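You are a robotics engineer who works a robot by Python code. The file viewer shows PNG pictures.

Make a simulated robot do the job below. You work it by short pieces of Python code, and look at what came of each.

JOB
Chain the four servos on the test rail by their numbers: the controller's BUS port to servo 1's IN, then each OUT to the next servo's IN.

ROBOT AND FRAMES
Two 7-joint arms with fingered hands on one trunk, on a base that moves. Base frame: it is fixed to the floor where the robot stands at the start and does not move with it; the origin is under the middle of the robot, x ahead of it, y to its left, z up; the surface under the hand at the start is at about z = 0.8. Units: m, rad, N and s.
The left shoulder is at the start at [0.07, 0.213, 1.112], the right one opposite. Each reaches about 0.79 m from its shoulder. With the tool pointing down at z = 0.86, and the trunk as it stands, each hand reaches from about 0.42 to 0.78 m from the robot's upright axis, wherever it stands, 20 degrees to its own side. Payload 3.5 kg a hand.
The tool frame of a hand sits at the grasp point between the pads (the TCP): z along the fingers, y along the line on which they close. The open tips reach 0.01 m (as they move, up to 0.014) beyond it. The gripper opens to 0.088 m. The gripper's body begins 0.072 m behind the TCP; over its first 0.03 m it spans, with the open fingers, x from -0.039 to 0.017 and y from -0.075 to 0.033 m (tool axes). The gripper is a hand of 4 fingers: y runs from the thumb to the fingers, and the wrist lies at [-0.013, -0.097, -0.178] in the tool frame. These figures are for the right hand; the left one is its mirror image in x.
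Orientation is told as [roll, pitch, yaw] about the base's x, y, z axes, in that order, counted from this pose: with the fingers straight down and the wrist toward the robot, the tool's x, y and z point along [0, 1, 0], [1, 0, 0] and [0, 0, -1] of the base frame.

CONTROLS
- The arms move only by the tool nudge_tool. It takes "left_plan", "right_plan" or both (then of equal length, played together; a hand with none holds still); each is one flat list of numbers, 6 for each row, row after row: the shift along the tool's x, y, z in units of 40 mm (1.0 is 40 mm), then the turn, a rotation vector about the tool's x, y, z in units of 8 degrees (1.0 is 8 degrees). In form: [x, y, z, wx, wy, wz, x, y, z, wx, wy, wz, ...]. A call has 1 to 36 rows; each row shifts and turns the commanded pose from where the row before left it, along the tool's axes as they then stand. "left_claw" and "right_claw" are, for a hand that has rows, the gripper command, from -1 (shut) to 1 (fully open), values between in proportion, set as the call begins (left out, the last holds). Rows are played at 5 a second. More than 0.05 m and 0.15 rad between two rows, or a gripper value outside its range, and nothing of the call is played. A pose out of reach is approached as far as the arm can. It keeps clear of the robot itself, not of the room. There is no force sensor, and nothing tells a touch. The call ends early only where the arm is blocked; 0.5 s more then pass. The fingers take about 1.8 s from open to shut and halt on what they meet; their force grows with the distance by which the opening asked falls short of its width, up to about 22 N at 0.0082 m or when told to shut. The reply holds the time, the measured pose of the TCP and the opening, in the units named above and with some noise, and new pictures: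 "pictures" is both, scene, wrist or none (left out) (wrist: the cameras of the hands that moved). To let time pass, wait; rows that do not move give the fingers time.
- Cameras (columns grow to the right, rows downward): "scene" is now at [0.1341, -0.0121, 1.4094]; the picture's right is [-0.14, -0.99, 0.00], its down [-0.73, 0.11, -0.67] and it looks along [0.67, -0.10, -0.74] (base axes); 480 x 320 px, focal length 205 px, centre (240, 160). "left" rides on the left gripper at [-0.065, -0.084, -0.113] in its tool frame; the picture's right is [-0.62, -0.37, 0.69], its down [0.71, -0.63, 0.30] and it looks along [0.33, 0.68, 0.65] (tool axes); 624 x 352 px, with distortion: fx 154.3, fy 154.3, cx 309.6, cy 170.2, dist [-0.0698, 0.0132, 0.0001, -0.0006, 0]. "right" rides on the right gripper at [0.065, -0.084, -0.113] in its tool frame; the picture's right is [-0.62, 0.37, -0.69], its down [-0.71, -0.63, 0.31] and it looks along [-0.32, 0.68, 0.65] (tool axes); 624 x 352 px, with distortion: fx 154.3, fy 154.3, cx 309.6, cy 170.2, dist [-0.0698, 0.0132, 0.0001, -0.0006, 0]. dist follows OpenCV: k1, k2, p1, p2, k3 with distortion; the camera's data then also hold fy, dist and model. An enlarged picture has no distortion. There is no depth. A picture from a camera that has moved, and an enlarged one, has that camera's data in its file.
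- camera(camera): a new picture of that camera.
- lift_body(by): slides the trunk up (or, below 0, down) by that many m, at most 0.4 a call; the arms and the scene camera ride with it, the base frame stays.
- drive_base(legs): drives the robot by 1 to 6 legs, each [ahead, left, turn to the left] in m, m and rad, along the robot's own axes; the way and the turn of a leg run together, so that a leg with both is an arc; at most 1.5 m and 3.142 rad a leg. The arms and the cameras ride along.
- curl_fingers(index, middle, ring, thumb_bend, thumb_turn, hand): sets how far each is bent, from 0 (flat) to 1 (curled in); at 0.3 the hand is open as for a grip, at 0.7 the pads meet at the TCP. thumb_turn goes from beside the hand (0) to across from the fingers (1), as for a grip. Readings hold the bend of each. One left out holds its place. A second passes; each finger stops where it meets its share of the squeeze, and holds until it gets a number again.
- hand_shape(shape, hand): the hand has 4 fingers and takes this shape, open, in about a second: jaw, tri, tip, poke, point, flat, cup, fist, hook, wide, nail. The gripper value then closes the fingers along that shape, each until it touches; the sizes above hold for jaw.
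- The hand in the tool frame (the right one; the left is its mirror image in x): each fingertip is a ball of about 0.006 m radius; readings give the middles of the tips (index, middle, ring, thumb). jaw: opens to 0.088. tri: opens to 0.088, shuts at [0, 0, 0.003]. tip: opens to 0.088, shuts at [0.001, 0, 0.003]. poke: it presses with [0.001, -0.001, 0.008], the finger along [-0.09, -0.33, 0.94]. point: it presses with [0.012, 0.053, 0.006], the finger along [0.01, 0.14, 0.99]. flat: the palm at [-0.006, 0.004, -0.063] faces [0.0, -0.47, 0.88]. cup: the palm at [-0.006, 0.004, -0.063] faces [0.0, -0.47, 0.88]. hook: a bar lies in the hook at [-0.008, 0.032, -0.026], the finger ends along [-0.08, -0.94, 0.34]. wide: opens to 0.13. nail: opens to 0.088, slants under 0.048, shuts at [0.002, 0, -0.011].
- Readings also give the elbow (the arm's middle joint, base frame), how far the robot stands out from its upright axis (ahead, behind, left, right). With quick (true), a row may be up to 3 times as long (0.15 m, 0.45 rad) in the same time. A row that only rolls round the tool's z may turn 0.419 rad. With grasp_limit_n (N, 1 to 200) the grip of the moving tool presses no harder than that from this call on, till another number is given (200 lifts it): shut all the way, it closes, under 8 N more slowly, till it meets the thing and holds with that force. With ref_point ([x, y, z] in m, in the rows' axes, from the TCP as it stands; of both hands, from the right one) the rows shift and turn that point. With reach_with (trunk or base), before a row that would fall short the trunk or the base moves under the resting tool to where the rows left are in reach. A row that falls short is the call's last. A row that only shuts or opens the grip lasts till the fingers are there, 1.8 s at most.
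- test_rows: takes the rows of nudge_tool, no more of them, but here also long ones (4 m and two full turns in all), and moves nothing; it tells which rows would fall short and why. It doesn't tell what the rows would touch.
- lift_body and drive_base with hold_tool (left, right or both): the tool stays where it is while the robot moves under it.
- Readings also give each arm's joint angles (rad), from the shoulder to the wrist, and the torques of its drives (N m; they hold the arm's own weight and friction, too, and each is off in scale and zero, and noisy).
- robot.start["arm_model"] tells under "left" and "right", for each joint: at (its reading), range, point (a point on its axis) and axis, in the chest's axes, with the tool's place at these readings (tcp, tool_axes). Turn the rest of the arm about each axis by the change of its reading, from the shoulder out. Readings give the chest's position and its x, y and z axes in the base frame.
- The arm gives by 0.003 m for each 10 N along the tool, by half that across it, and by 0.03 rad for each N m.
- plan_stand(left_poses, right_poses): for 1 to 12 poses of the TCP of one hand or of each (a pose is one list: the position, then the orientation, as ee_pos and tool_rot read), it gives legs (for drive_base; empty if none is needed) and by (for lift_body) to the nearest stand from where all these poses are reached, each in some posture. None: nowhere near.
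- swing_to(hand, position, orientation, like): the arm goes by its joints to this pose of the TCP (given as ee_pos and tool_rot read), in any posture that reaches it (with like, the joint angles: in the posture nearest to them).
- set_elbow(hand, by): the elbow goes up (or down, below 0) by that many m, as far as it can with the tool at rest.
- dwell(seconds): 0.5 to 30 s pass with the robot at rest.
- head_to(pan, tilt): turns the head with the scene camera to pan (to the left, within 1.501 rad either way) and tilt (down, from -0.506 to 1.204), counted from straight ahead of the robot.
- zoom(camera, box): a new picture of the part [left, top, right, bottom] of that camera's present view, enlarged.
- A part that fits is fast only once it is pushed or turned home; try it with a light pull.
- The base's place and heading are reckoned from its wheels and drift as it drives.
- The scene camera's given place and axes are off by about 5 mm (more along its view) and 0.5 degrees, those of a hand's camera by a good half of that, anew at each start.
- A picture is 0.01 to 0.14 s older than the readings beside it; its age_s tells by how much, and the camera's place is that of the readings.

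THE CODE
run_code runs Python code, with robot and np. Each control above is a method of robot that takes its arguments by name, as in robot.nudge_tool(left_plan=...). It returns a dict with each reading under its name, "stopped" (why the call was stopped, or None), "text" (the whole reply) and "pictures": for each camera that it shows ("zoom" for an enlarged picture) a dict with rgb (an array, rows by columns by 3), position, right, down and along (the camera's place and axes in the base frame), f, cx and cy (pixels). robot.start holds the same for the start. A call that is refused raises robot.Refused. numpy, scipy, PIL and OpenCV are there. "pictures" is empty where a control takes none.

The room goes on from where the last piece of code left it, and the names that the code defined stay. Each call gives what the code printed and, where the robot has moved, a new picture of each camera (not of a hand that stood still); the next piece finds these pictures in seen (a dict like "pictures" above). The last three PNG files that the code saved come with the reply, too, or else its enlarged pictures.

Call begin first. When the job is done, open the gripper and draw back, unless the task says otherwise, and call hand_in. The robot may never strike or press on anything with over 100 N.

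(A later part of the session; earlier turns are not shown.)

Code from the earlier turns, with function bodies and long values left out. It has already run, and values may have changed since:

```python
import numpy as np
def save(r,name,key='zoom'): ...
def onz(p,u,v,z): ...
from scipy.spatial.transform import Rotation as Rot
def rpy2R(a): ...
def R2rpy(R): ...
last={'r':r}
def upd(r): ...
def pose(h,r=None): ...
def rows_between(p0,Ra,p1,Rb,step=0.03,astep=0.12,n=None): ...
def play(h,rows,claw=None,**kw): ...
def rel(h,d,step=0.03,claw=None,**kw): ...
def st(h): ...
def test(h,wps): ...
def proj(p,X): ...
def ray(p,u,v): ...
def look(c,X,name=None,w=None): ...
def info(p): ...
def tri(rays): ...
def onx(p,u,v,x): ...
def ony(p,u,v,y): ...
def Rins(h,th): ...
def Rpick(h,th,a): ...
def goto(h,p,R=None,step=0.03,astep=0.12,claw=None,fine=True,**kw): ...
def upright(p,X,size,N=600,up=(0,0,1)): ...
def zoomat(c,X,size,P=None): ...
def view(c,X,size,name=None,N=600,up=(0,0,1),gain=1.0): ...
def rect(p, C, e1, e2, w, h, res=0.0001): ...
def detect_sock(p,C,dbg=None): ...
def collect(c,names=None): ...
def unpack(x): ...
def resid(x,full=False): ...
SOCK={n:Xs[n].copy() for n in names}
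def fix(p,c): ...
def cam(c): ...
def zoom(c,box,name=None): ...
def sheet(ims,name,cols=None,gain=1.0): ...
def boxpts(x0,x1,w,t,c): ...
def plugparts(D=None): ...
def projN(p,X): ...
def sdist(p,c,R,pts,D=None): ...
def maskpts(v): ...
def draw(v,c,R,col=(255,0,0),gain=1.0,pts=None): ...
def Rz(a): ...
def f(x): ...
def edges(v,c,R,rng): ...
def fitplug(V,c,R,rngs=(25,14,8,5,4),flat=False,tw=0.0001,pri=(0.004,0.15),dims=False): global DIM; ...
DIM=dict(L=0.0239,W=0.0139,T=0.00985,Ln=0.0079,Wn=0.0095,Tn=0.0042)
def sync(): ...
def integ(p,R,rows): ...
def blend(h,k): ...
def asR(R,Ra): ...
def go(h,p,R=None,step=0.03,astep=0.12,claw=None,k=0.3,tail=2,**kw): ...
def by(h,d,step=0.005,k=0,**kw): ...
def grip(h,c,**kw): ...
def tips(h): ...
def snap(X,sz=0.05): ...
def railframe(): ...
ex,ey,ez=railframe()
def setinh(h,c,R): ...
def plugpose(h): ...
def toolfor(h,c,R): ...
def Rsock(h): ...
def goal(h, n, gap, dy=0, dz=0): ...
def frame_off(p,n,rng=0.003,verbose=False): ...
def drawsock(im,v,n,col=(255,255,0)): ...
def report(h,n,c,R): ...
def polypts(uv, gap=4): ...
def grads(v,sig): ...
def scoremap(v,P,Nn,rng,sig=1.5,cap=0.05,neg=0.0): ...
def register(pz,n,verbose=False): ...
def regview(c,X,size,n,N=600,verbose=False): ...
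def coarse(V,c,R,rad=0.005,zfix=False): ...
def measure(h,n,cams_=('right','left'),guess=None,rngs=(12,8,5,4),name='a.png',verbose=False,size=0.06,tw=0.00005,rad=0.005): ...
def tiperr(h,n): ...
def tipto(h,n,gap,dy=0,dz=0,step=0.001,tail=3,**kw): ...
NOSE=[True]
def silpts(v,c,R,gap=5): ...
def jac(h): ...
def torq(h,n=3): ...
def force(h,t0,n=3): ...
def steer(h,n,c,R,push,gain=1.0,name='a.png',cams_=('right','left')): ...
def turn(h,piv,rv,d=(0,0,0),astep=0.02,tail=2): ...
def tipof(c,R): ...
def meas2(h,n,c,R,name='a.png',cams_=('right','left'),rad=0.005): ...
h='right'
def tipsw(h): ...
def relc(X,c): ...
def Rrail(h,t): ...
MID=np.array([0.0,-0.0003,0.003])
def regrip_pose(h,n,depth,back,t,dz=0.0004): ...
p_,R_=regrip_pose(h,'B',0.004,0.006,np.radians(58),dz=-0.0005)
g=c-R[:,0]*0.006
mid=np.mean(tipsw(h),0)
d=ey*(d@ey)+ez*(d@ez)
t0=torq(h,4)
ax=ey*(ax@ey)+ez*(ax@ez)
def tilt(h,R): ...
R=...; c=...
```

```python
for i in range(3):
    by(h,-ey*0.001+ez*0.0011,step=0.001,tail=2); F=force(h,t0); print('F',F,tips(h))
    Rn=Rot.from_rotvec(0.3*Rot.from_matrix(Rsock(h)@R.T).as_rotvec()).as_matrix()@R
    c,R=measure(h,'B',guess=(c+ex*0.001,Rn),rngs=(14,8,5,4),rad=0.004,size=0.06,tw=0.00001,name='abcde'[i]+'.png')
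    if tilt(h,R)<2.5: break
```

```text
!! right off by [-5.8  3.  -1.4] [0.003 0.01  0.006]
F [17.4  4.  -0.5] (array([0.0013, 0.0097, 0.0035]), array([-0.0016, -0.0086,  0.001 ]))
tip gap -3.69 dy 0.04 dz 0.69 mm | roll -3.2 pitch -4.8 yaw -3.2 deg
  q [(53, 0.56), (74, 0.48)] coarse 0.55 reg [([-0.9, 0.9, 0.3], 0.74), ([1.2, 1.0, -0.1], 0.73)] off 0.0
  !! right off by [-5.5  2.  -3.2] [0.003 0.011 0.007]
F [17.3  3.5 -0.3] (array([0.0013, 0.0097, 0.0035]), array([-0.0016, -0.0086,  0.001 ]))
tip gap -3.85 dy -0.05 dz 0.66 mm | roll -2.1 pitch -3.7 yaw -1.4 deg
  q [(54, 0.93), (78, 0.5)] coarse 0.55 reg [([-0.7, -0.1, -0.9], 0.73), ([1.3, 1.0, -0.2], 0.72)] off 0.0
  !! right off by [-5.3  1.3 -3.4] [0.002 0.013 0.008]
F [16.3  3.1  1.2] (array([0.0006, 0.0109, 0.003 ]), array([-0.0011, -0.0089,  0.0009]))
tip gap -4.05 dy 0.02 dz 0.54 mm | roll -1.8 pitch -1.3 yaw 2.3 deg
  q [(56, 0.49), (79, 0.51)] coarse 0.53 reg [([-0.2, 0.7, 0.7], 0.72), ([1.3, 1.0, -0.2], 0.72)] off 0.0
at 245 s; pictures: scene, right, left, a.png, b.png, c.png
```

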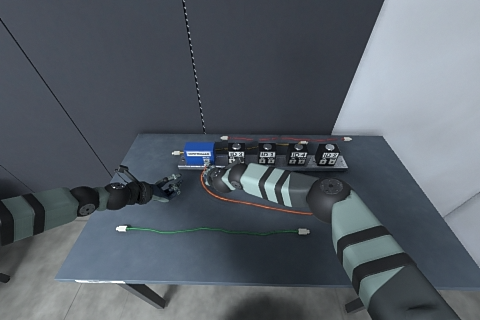

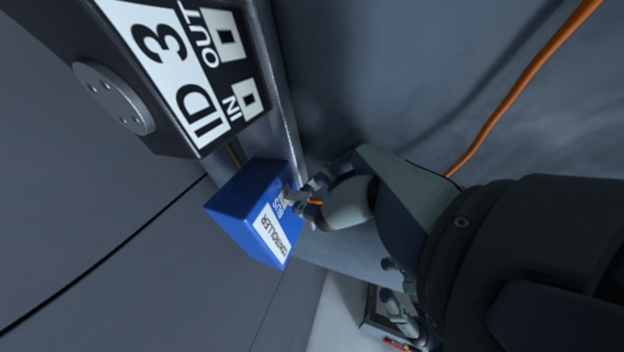

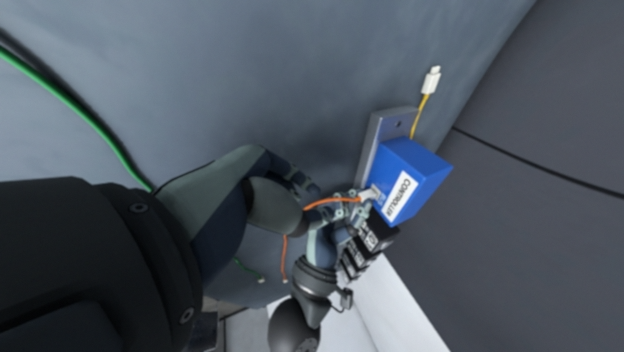

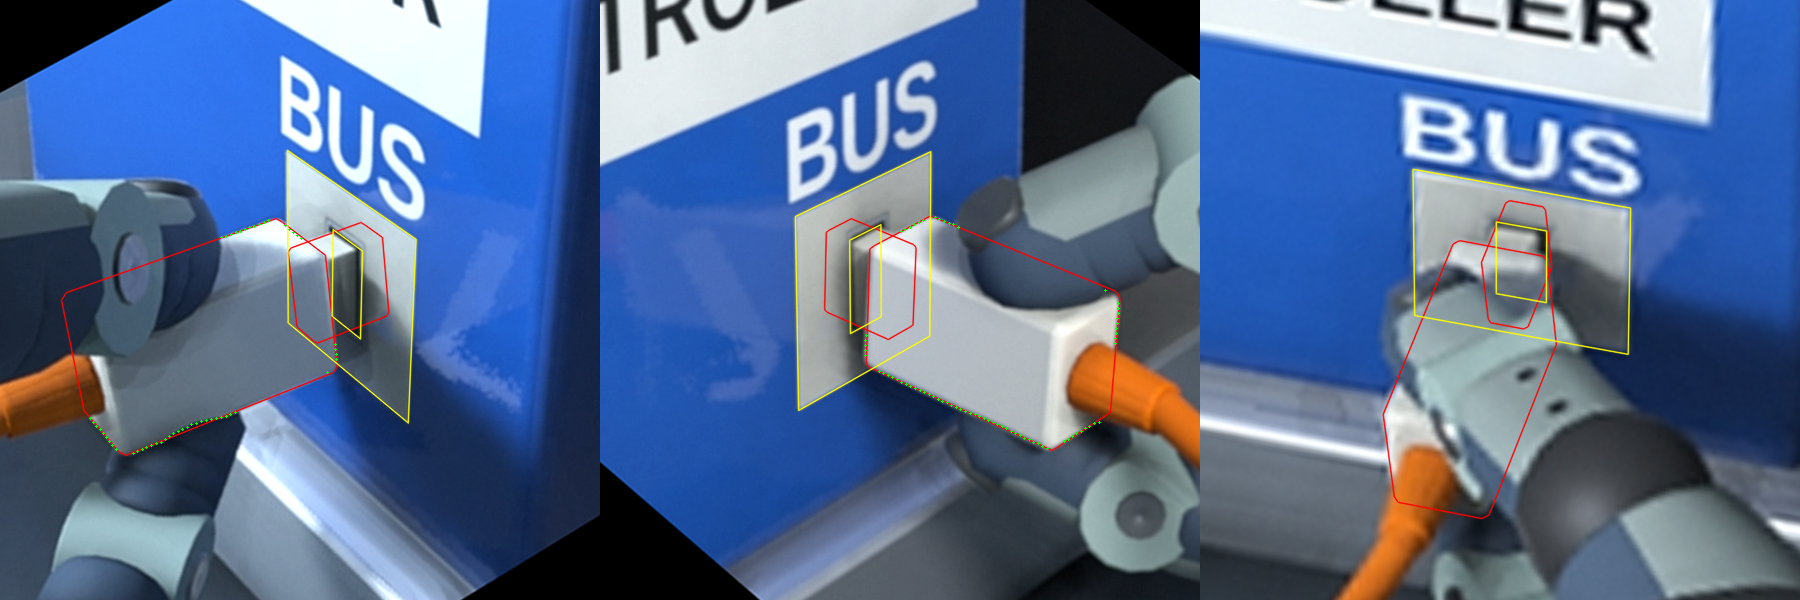

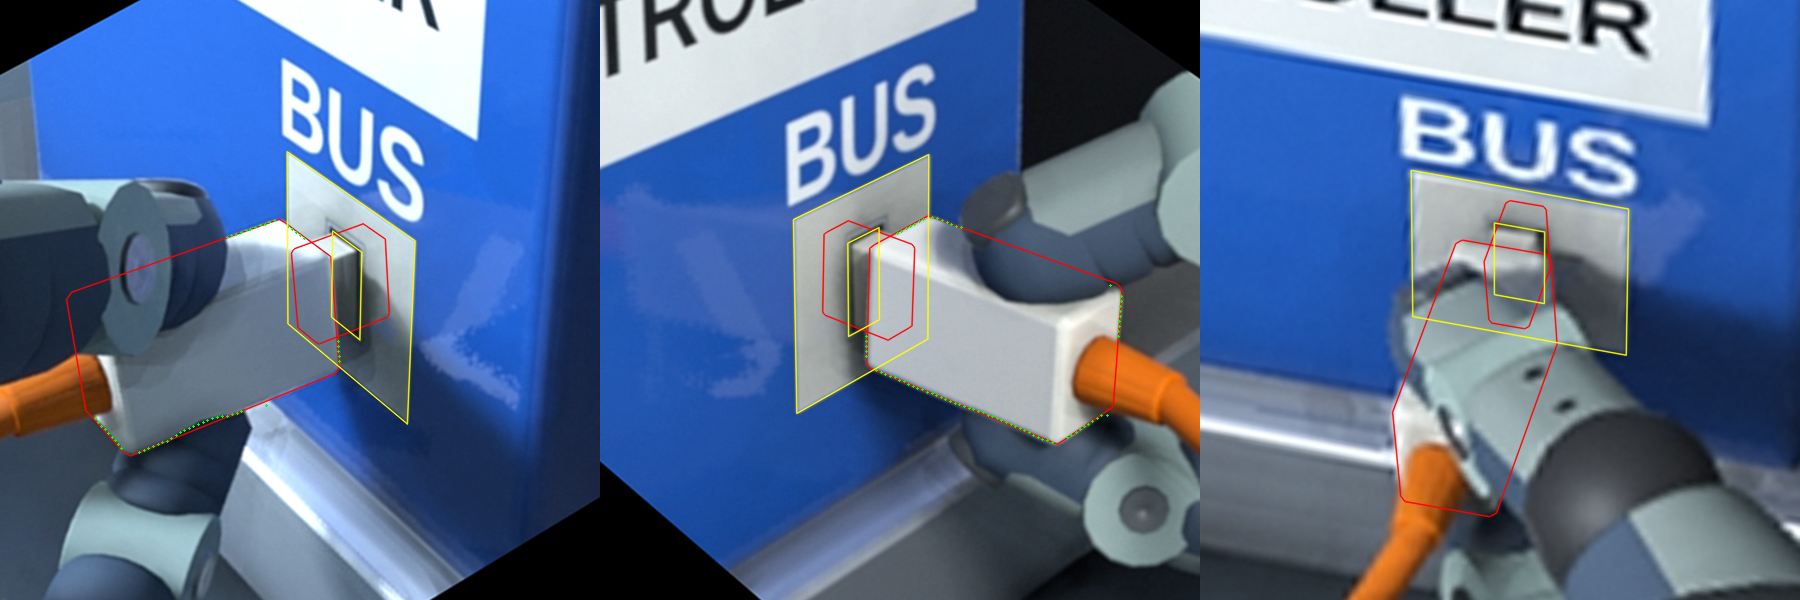

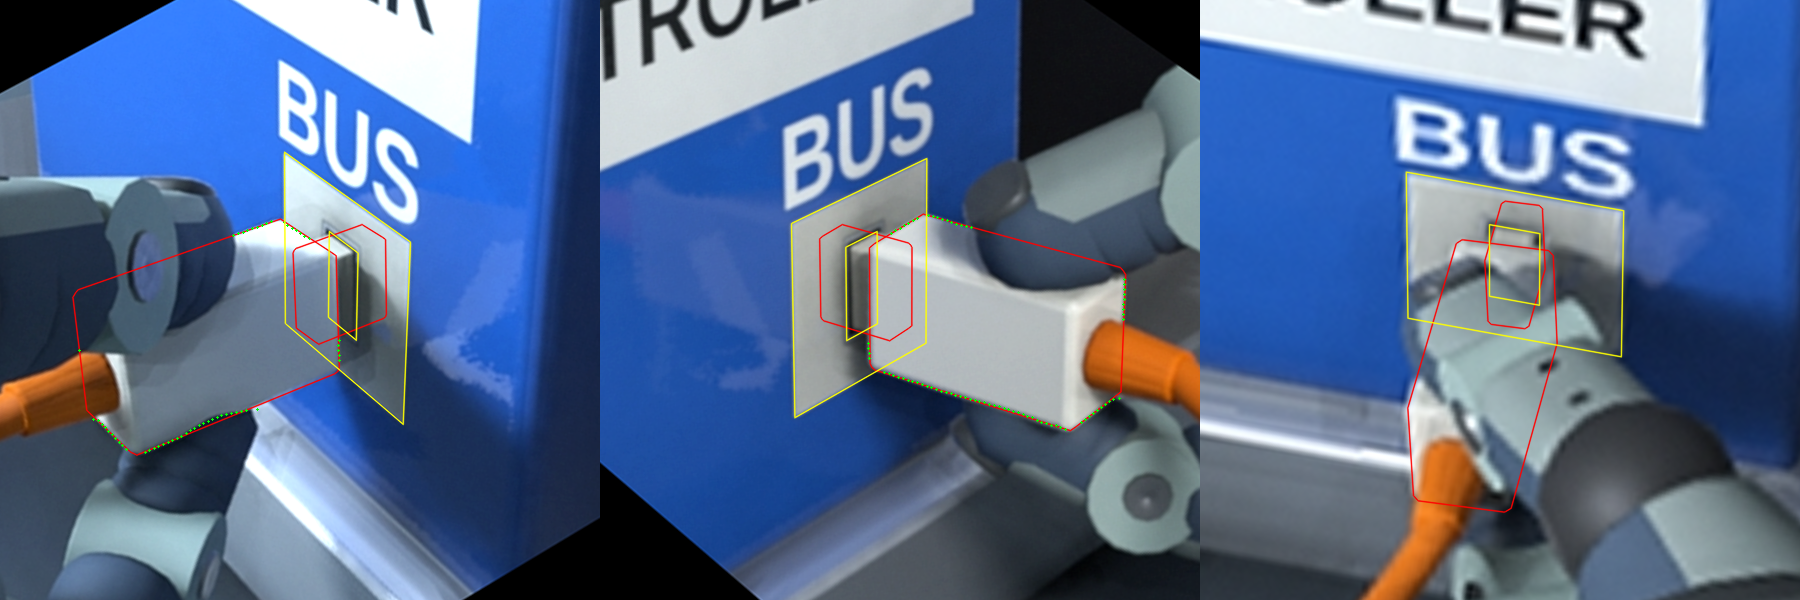

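```python
by(h,-ex*0.0075+ey*0.0025-ez*0.0025,step=0.001,tail=2); print('F',force(h,t0),tips(h))
c,R=measure(h,'B',guess=(c,R),rngs=(14,8,5,4),rad=0.003,size=0.06,tw=0.00001,name='a.png')
for i in range(4):
    by(h,-ex*0.001+ey*0.0003-ez*0.0003,step=0.001,tail=2); F=force(h,t0); print('F',F,tips(h))
    c,R=measure(h,'B',guess=(c,R),rngs=(14,8,5,4),rad=0.003,size=0.06,tw=0.00001,name='b.png')
    if (tipof(c,R)-SOCK['B'])@ex<0.003: break
```

```text
F [-2.7 -1.3  2.7] (array([0.0013, 0.0096, 0.0035]), array([ 0.0008, -0.0095,  0.0012]))
tip gap -4.13 dy 0.08 dz 0.50 mm | roll -0.9 pitch -0.9 yaw 2.1 deg
  q [(50, 0.5), (79, 0.5)] coarse 0.54 reg [([-0.8, 0.8, 0.3], 0.72), ([-0.1, -0.1, -0.1], 0.72)] off 0.0
F [-4.8 -2.3  3.8] (array([0.0013, 0.0096, 0.0035]), array([ 0.0008, -0.0095,  0.0012]))
tip gap -4.15 dy 0.04 dz 0.50 mm | roll -0.4 pitch -0.1 yaw 1.7 deg
  q [(52, 0.51), (79, 0.54)] coarse 0.54 reg [([-0.8, 0.8, 0.3], 0.72), ([-0.2, -0.1, -0.1], 0.71)] off 0.0
F [-6.8 -2.5  2.5] (array([0.0013, 0.0096, 0.0035]), array([ 0.0005, -0.0101,  0.0024]))
tip gap -4.14 dy 0.22 dz 0.48 mm | roll -0.3 pitch -0.8 yaw 1.9 deg
  q [(50, 0.56), (77, 0.53)] coarse 0.54 reg [([-0.9, 0.5, -0.3], 0.72), ([-0.1, -0.1, -0.1], 0.71)] off 0.0
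F [-9.2 -3.4  2.7] (array([0.0013, 0.0096, 0.0035]), array([ 0.0005, -0.0101,  0.0024]))
tip gap -4.05 dy 0.27 dz 0.53 mm | roll 0.1 pitch -1.1 yaw 2.0 deg
  q [(49, 0.53), (80, 0.55)] coarse 0.54 reg [([-1.0, 0.5, -0.4], 0.72), ([-0.2, -0.1, -0.1], 0.71)] off 0.0
F [ 0.3 -0.1 -0. ] (array([0.0013, 0.0096, 0.0035]), array([ 0.0005, -0.0103,  0.0009]))
tip gap -0.94 dy -1.25 dz 1.42 mm | roll -8.2 pitch -2.6 yaw -4.0 deg
  q [(42, 0.85), (52, 0.55)] coarse 0.33 reg [([-1.1, 1.2, 0.4], 0.86), ([-0.2, -0.1, -0.1], 0.82)] off 0.0
at 255 s; pictures: scene, right, a.png, b.png
```

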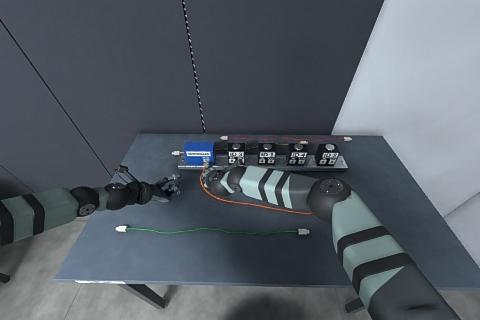

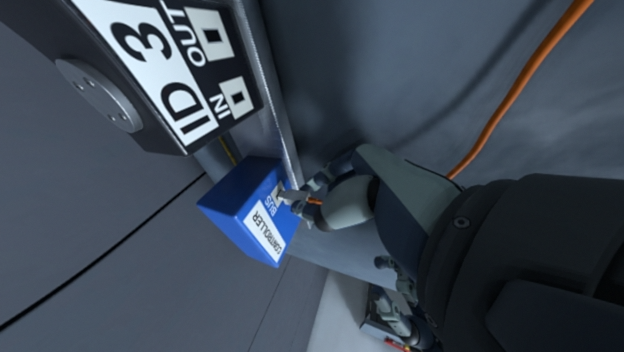

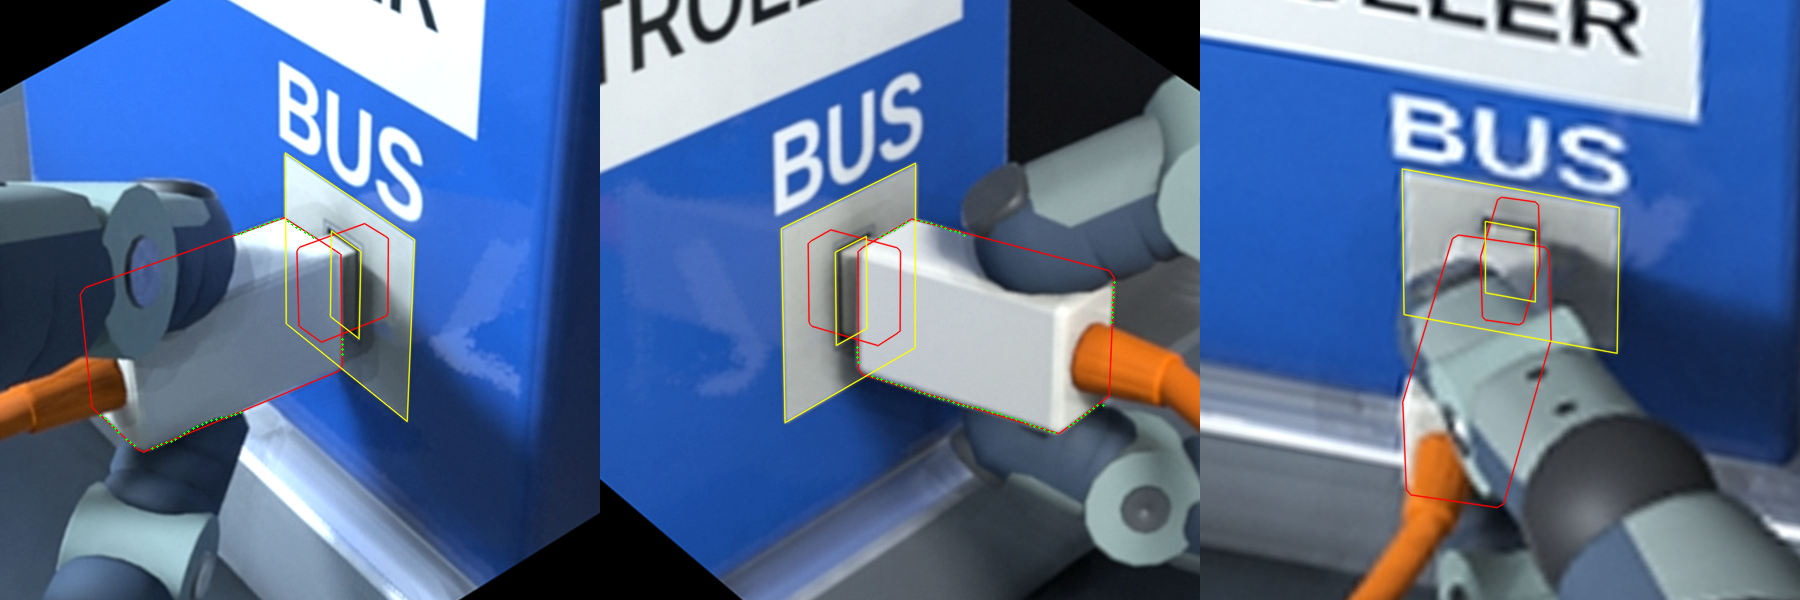

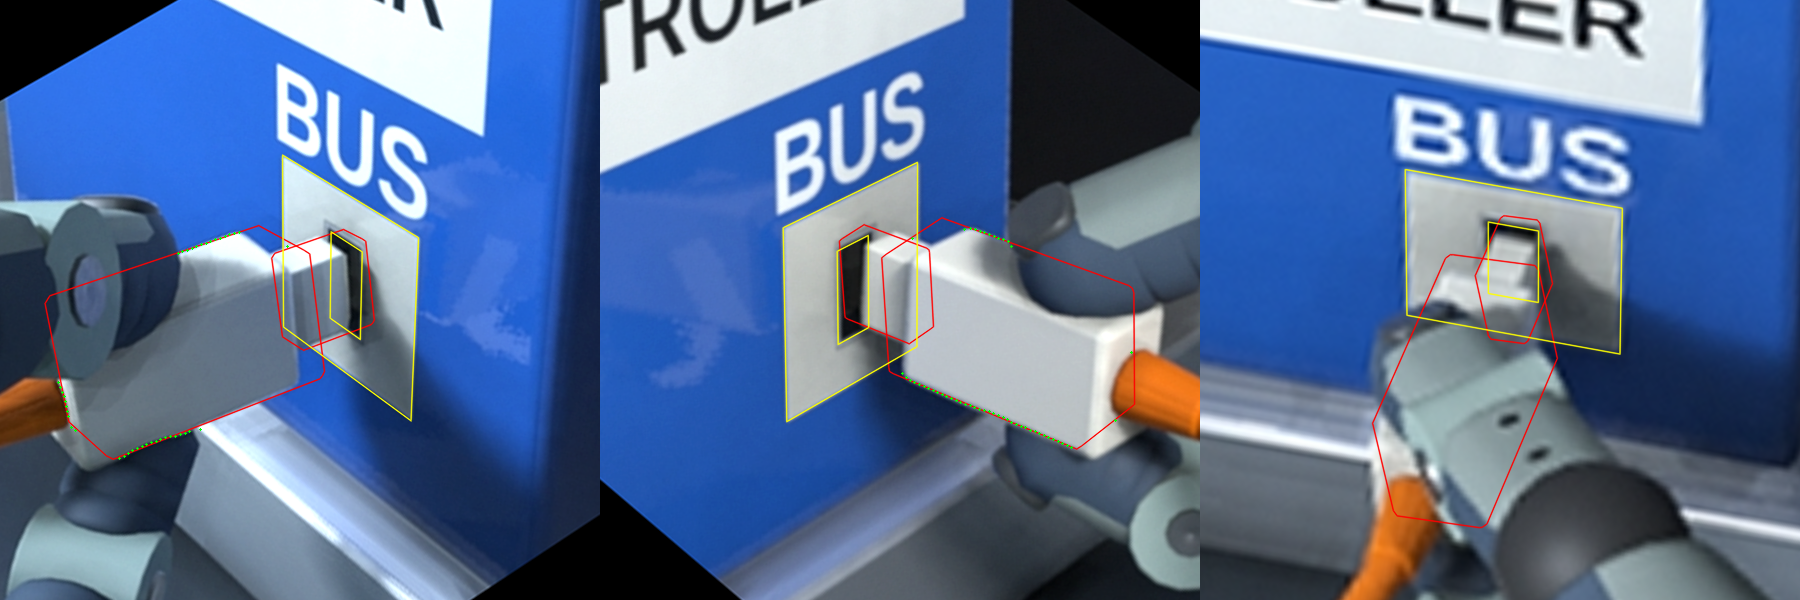

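```python
NOSE[0]=True
g0=SOCK['B']-ex*(0.002+DIM['L']/2+DIM['Ln'])+ez*0.0
by(h,-ex*0.004,step=0.002,tail=3)
c,R=measure(h,'B',guess=(g0-ex*0.004+ey*0.001,Rsock(h)),rngs=(20,14,8,5,4),rad=0.005,size=0.06,tw=0.00001,name='a.png')
print([relc(t,c) for t in tipsw(h)])
```

```text
tip gap 6.13 dy -1.12 dz 1.47 mm | roll 0.5 pitch -4.1 yaw -3.6 deg
  q [(71, 1.2), (106, 0.54)] coarse 0.43 reg [([-0.8, 0.7, 0.1], 0.87), ([-0.2, -0.1, -0.1], 0.86)] off 0.0
[array([ -2.6,   0.2, -10. ]), array([-5.3, -0.5,  9.9])]
at 256 s; pictures: scene, right, a.png
```

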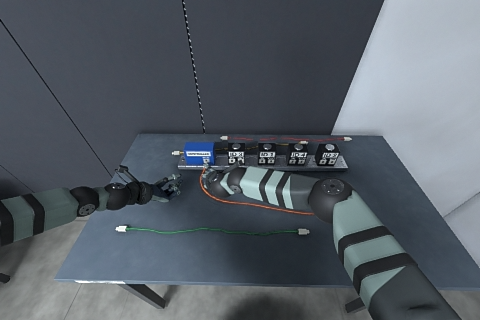

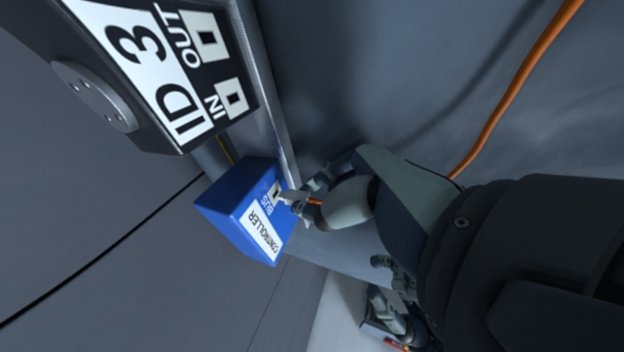

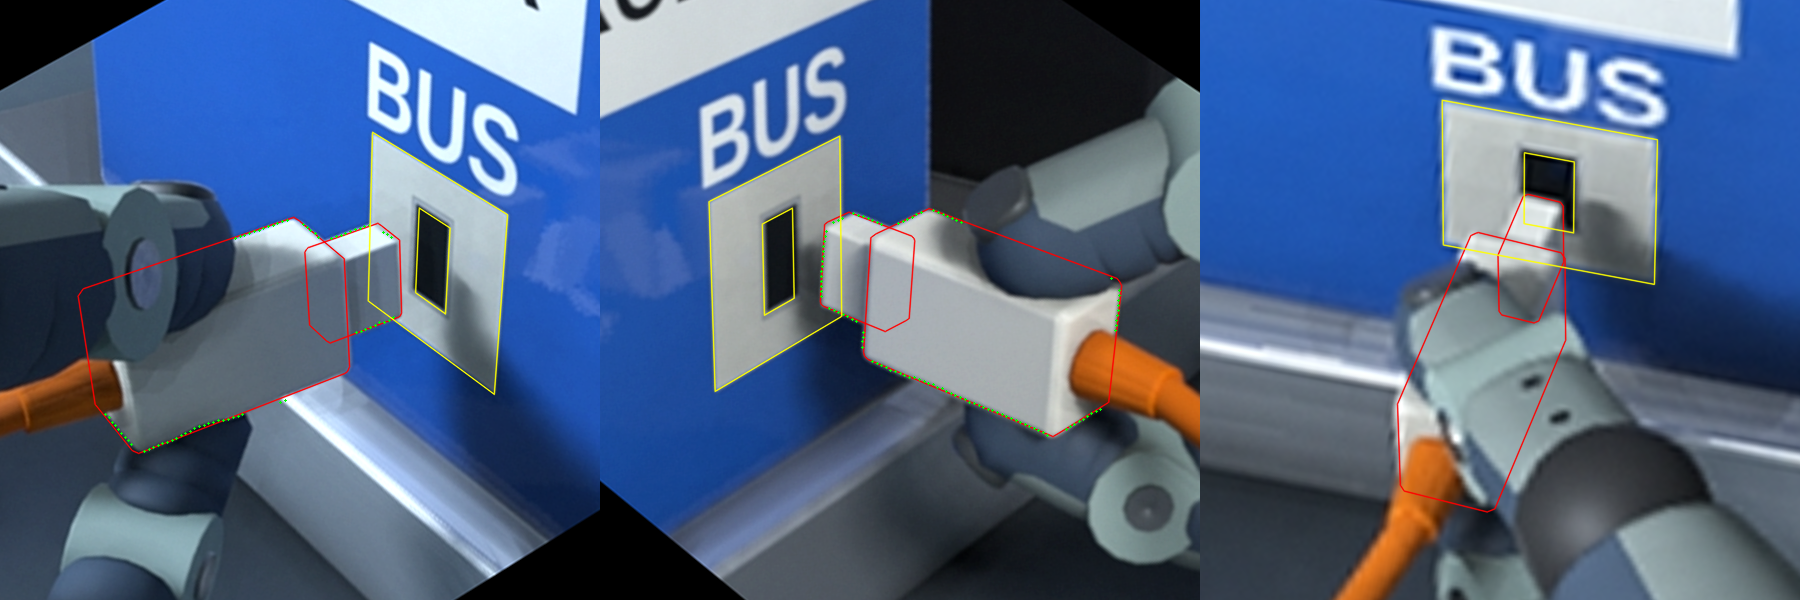

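```python
va=view('right',SOCK['3I'],0.025); vb=view('right',SOCK['B'],0.025); vc=view('scene',SOCK['1I'],0.025)
def gam(v): return (255*(v['rgb']/255.)**0.45).astype(np.uint8)
sheet([gam(va),gam(vb),gam(vc)],'b.png')
setinh(h,c,R)
go(h,*goal(h,'B',0.004,dz=0.0005),step=0.002,astep=0.03,k=0,tail=3)
c,R=measure(h,'B',rngs=(10,6,4,4),rad=0.002,size=0.06,tw=0.00001,name='a.png')
```

```text
tip gap 3.97 dy -0.10 dz 1.85 mm | roll -0.2 pitch -1.2 yaw -0.4 deg
  q [(82, 0.94), (111, 0.54)] coarse 0.57 reg [([-0.4, 0.3, 0.0], 0.88), ([-0.2, -0.1, -0.1], 0.86)] off 0.0
at 263 s; pictures: scene, right, b.png, a.png
```

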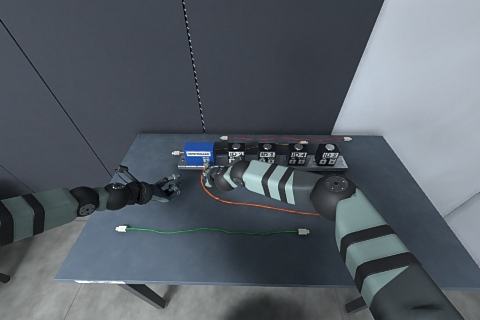

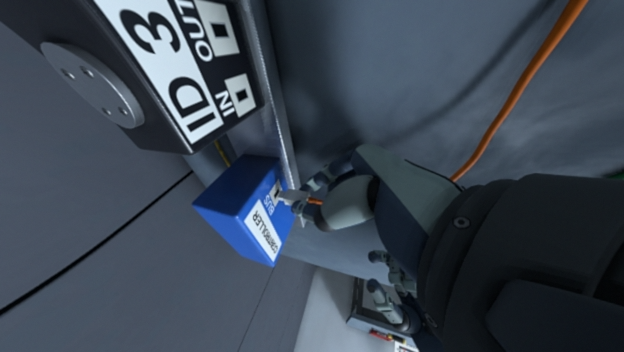

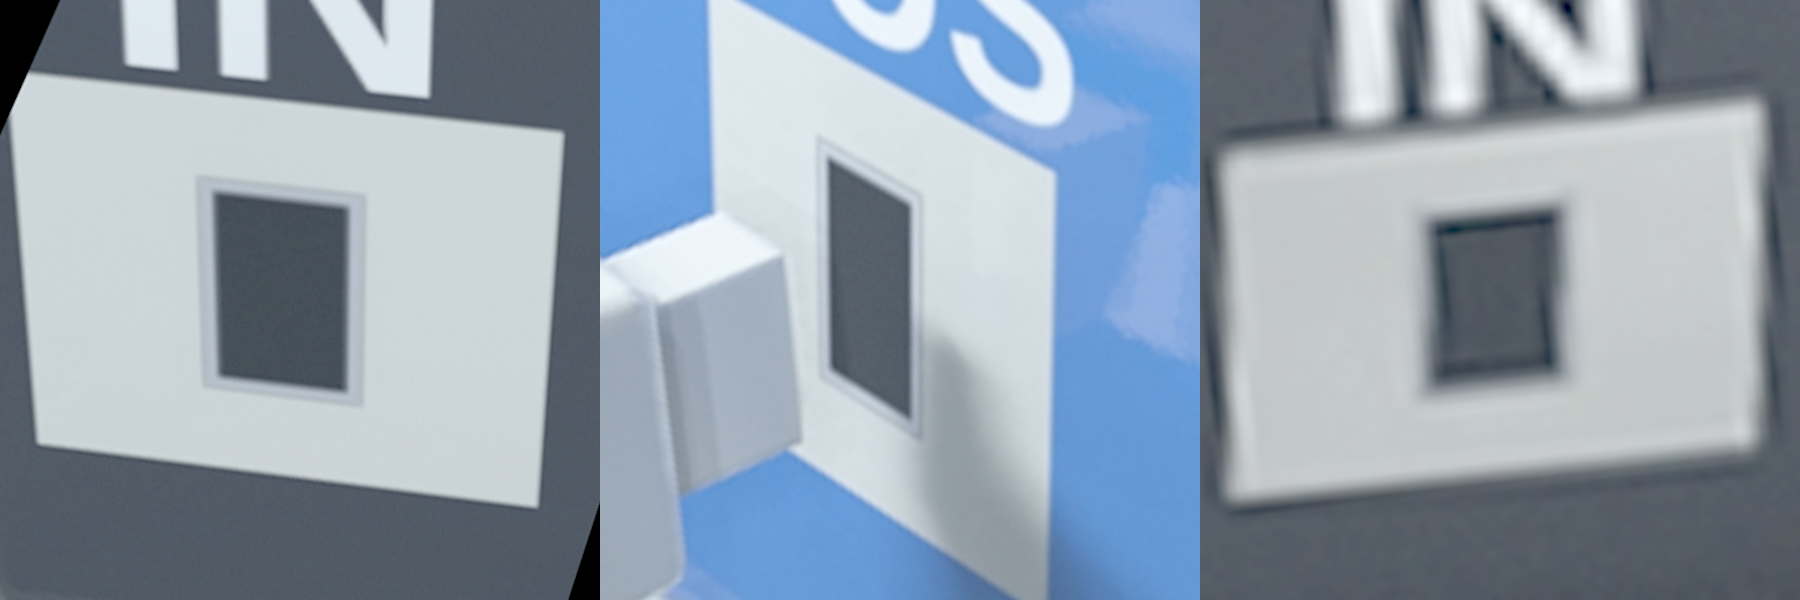

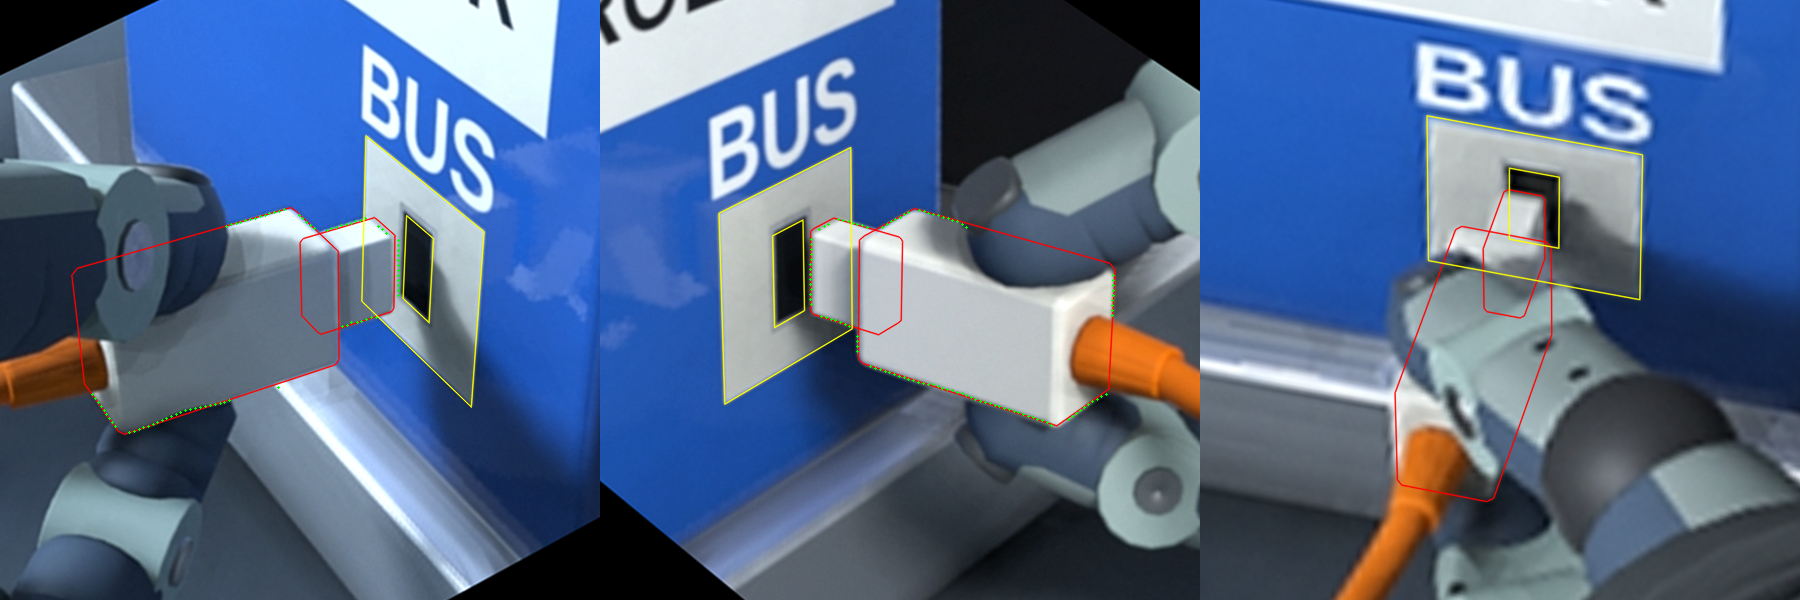

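```python
setinh(h,c,R); tipto(h,'B',0.0012,dz=0.0005)
c,R=measure(h,'B',rngs=(8,5,4),rad=0.002,size=0.06,tw=0.00001,name='a.png')
setinh(h,c,R); t0=torq(h,4)
e=tiperr(h,'B')
if abs(e[1])<0.0007 and abs(e[2]-0.0005)<0.0007:
    NOSE[0]=False
    tipto(h,'B',-0.002,dz=0.0005); print('F',force(h,t0))
    c,R=measure(h,'B',guess=(c+ex*0.0025,R),rngs=(12,8,5,4),rad=0.002,size=0.06,tw=0.00001,name='a.png')
    for i in range(4):
        by(h,ex*0.003-ey*0.0008+ez*0.0009,step=0.003,tail=2); F=force(h,t0); print('F',F,tips(h))
        c,R=measure(h,'B',guess=(c+ex*0.002,R),rngs=(14,8,5,4),rad=0.004,size=0.06,tw=0.00001,name='bc'[i%2]+'.png')
        if tilt(h,R)>6 or F[0]>24: break
```

```text
tip gap 1.55 dy 0.67 dz 0.04 mm | roll -2.5 pitch -3.1 yaw -2.0 deg
  q [(84, 0.92), (109, 0.47)] coarse 0.55 reg [([-0.5, 0.6, 0.4], 0.86), ([-0.2, -0.1, -0.1], 0.84)] off 0.0
F [ 3.5  0.7 -0.3]
tip gap -0.87 dy 0.07 dz 1.41 mm | roll -4.1 pitch -4.9 yaw -1.4 deg
  q [(51, 0.6), (77, 0.48)] coarse 0.52 reg [([-0.8, 0.8, 0.3], 0.87), ([-0.2, -0.1, -0.1], 0.77)] off 0.01
F [10.  2. -1.] (array([0.0013, 0.0096, 0.0035]), array([-0.0032, -0.0097,  0.0013]))
tip gap -1.05 dy -0.08 dz 1.39 mm | roll -5.0 pitch -4.9 yaw -1.5 deg
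  q [(51, 0.58), (76, 0.48)] coarse 0.54 reg [([-1.0, 0.6, -0.0], 0.87), ([-0.3, 0.0, -0.4], 0.77)] off 0.0
at 288 s; pictures: scene, right, left, a.png, b.png
```

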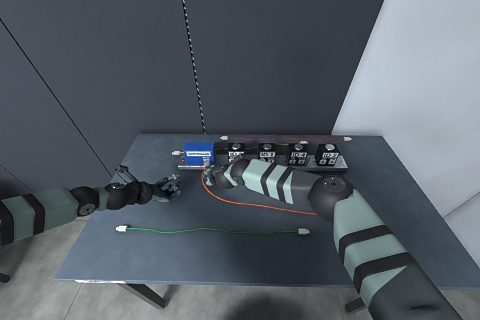

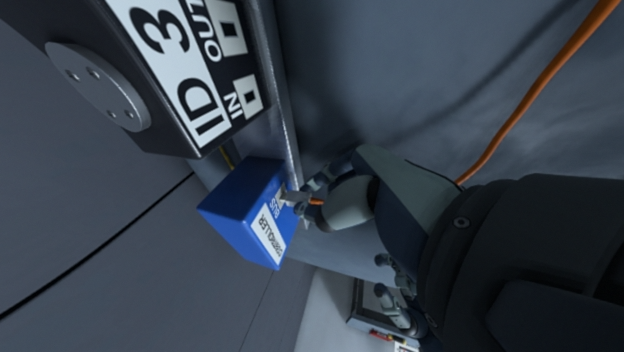

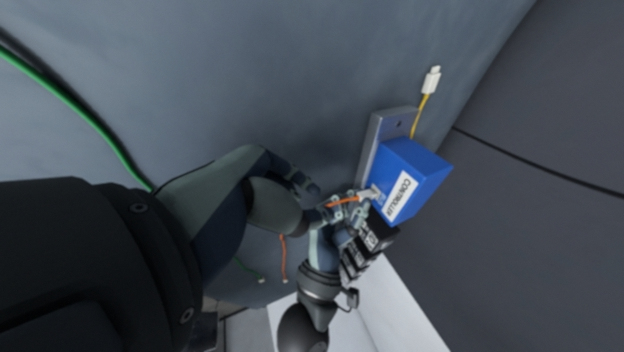

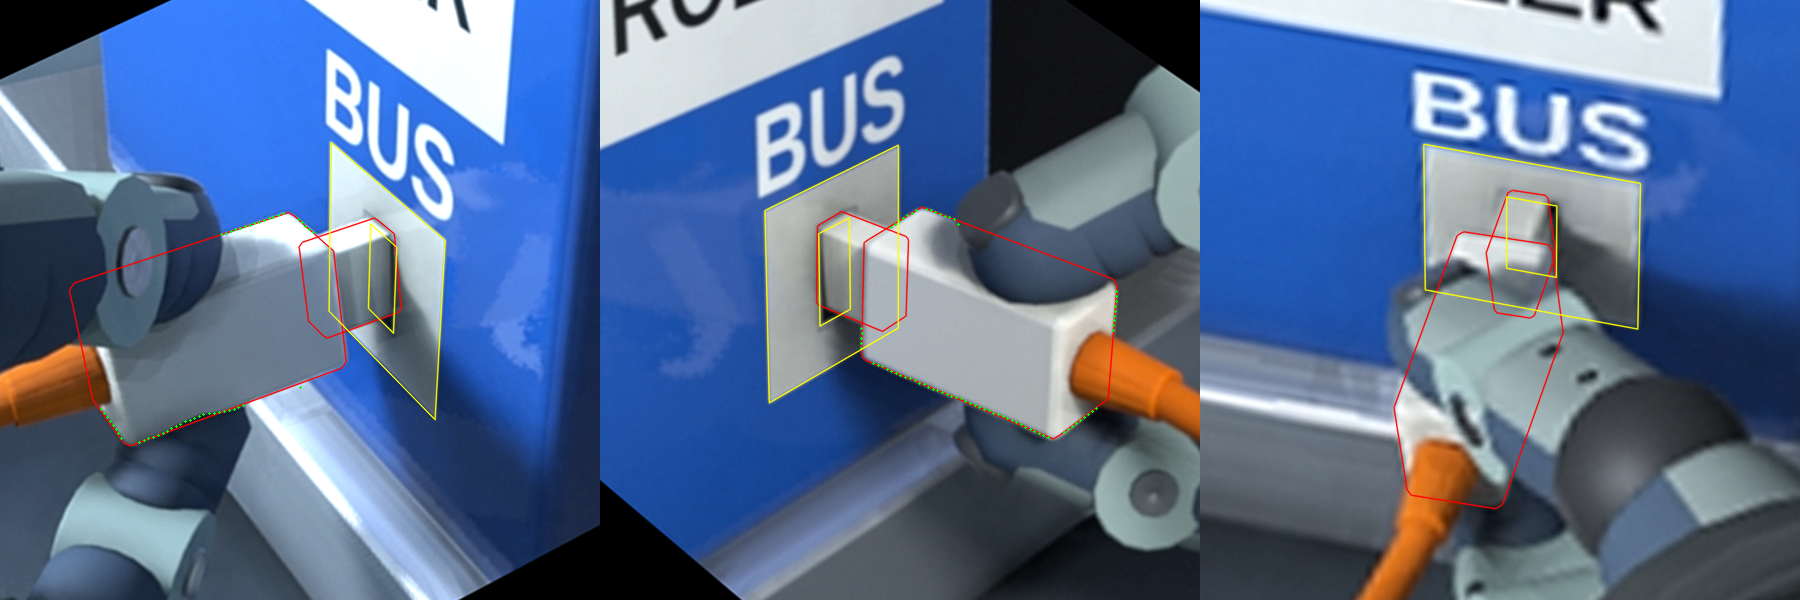

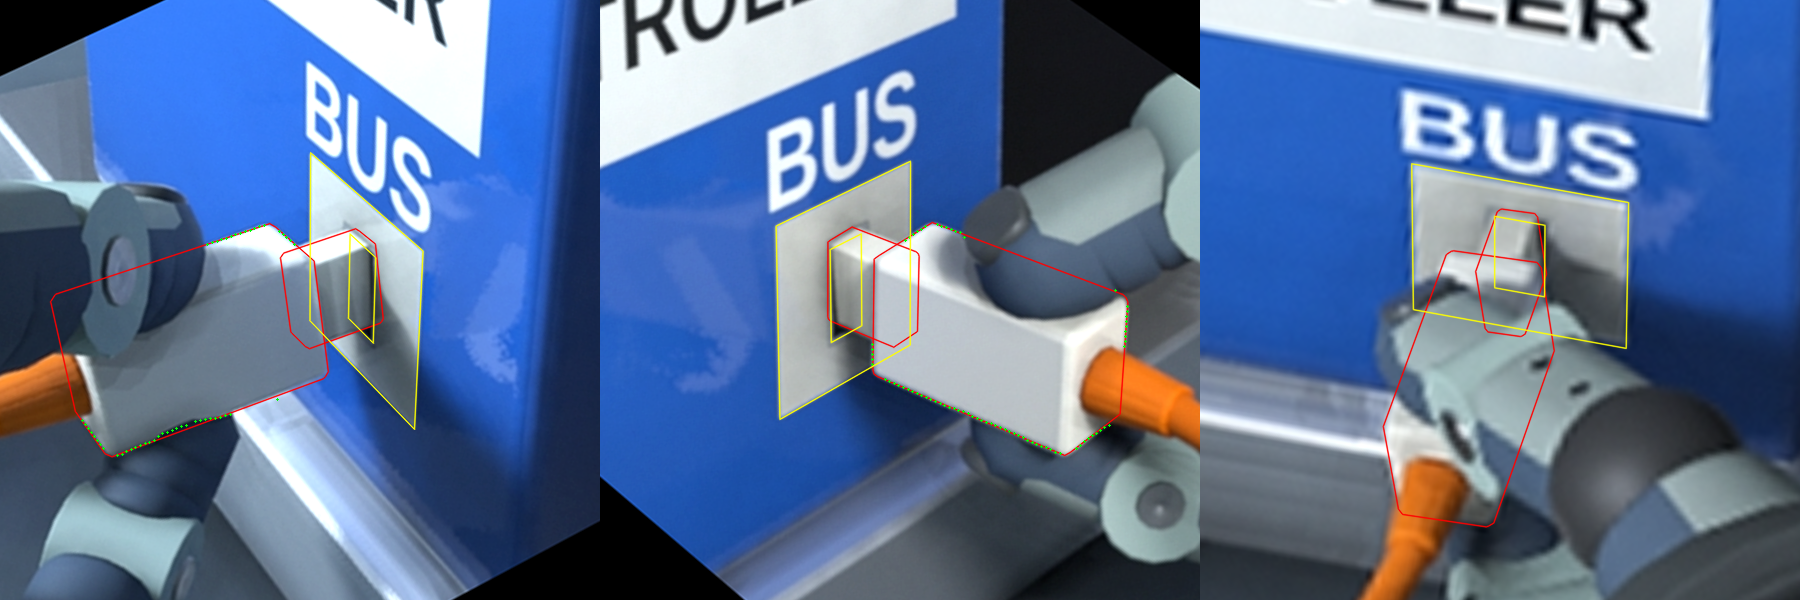

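```python
by(h,-ex*0.009+ey*0.0008-ez*0.0015,step=0.002,tail=3); NOSE[0]=True
print('F',force(h,t0),tips(h),last['r']['clock'])
c,R=measure(h,'B',guess=(c-ex*0.005,R),rngs=(14,8,5,4),rad=0.004,size=0.06,tw=0.00001,name='a.png')
for i in range(2):
    upd(robot.dwell(seconds=3)); print(tips(h),last['r']['clock'],last['r']['right_bend'])
    c,R=measure(h,'B',guess=(c,R),rngs=(14,8,5,4),rad=0.003,size=0.06,tw=0.00001,name='b.png')
v=view('left',c-ex*0.04,0.16,'c.png',gain=1.3)
```

```text
F [ 0.2  0.2 -0.2] (array([0.0013, 0.0096, 0.0035]), array([-0.0032, -0.0097,  0.0013])) 289.8
tip gap 3.64 dy -1.63 dz 1.68 mm | roll -4.0 pitch -5.6 yaw -2.8 deg
  q [(79, 1.04), (107, 0.5)] coarse 0.59 reg [([-1.3, 1.4, 0.7], 0.87), ([-0.2, -0.0, -0.3], 0.84)] off 0.0
(array([0.0013, 0.0096, 0.0035]), array([-0.0032, -0.0097,  0.0013])) 292.8 [0.66, 1.0, 1.0, 0.65, 1.0]
tip gap 3.58 dy -1.63 dz 1.76 mm | roll -4.9 pitch -5.6 yaw -2.7 deg
  q [(77, 1.03), (106, 0.52)] coarse 0.60 reg [([-1.3, 1.3, 0.6], 0.87), ([-0.3, 0.0, -0.4], 0.83)] off 0.0
(array([0.0013, 0.0096, 0.0035]), array([-0.0032, -0.0097,  0.0013])) 295.8 [0.66, 1.0, 1.0, 0.65, 1.0]
tip gap 3.61 dy -1.78 dz 1.67 mm | roll -4.2 pitch -5.5 yaw -2.9 deg
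  q [(78, 0.99), (107, 0.52)] coarse 0.59 reg [([-1.3, 1.3, 0.6], 0.87), ([-0.3, -0.0, -0.3], 0.84)] off 0.0
at 296 s; pictures: scene, right, left, a.png, b.png, c.png
```

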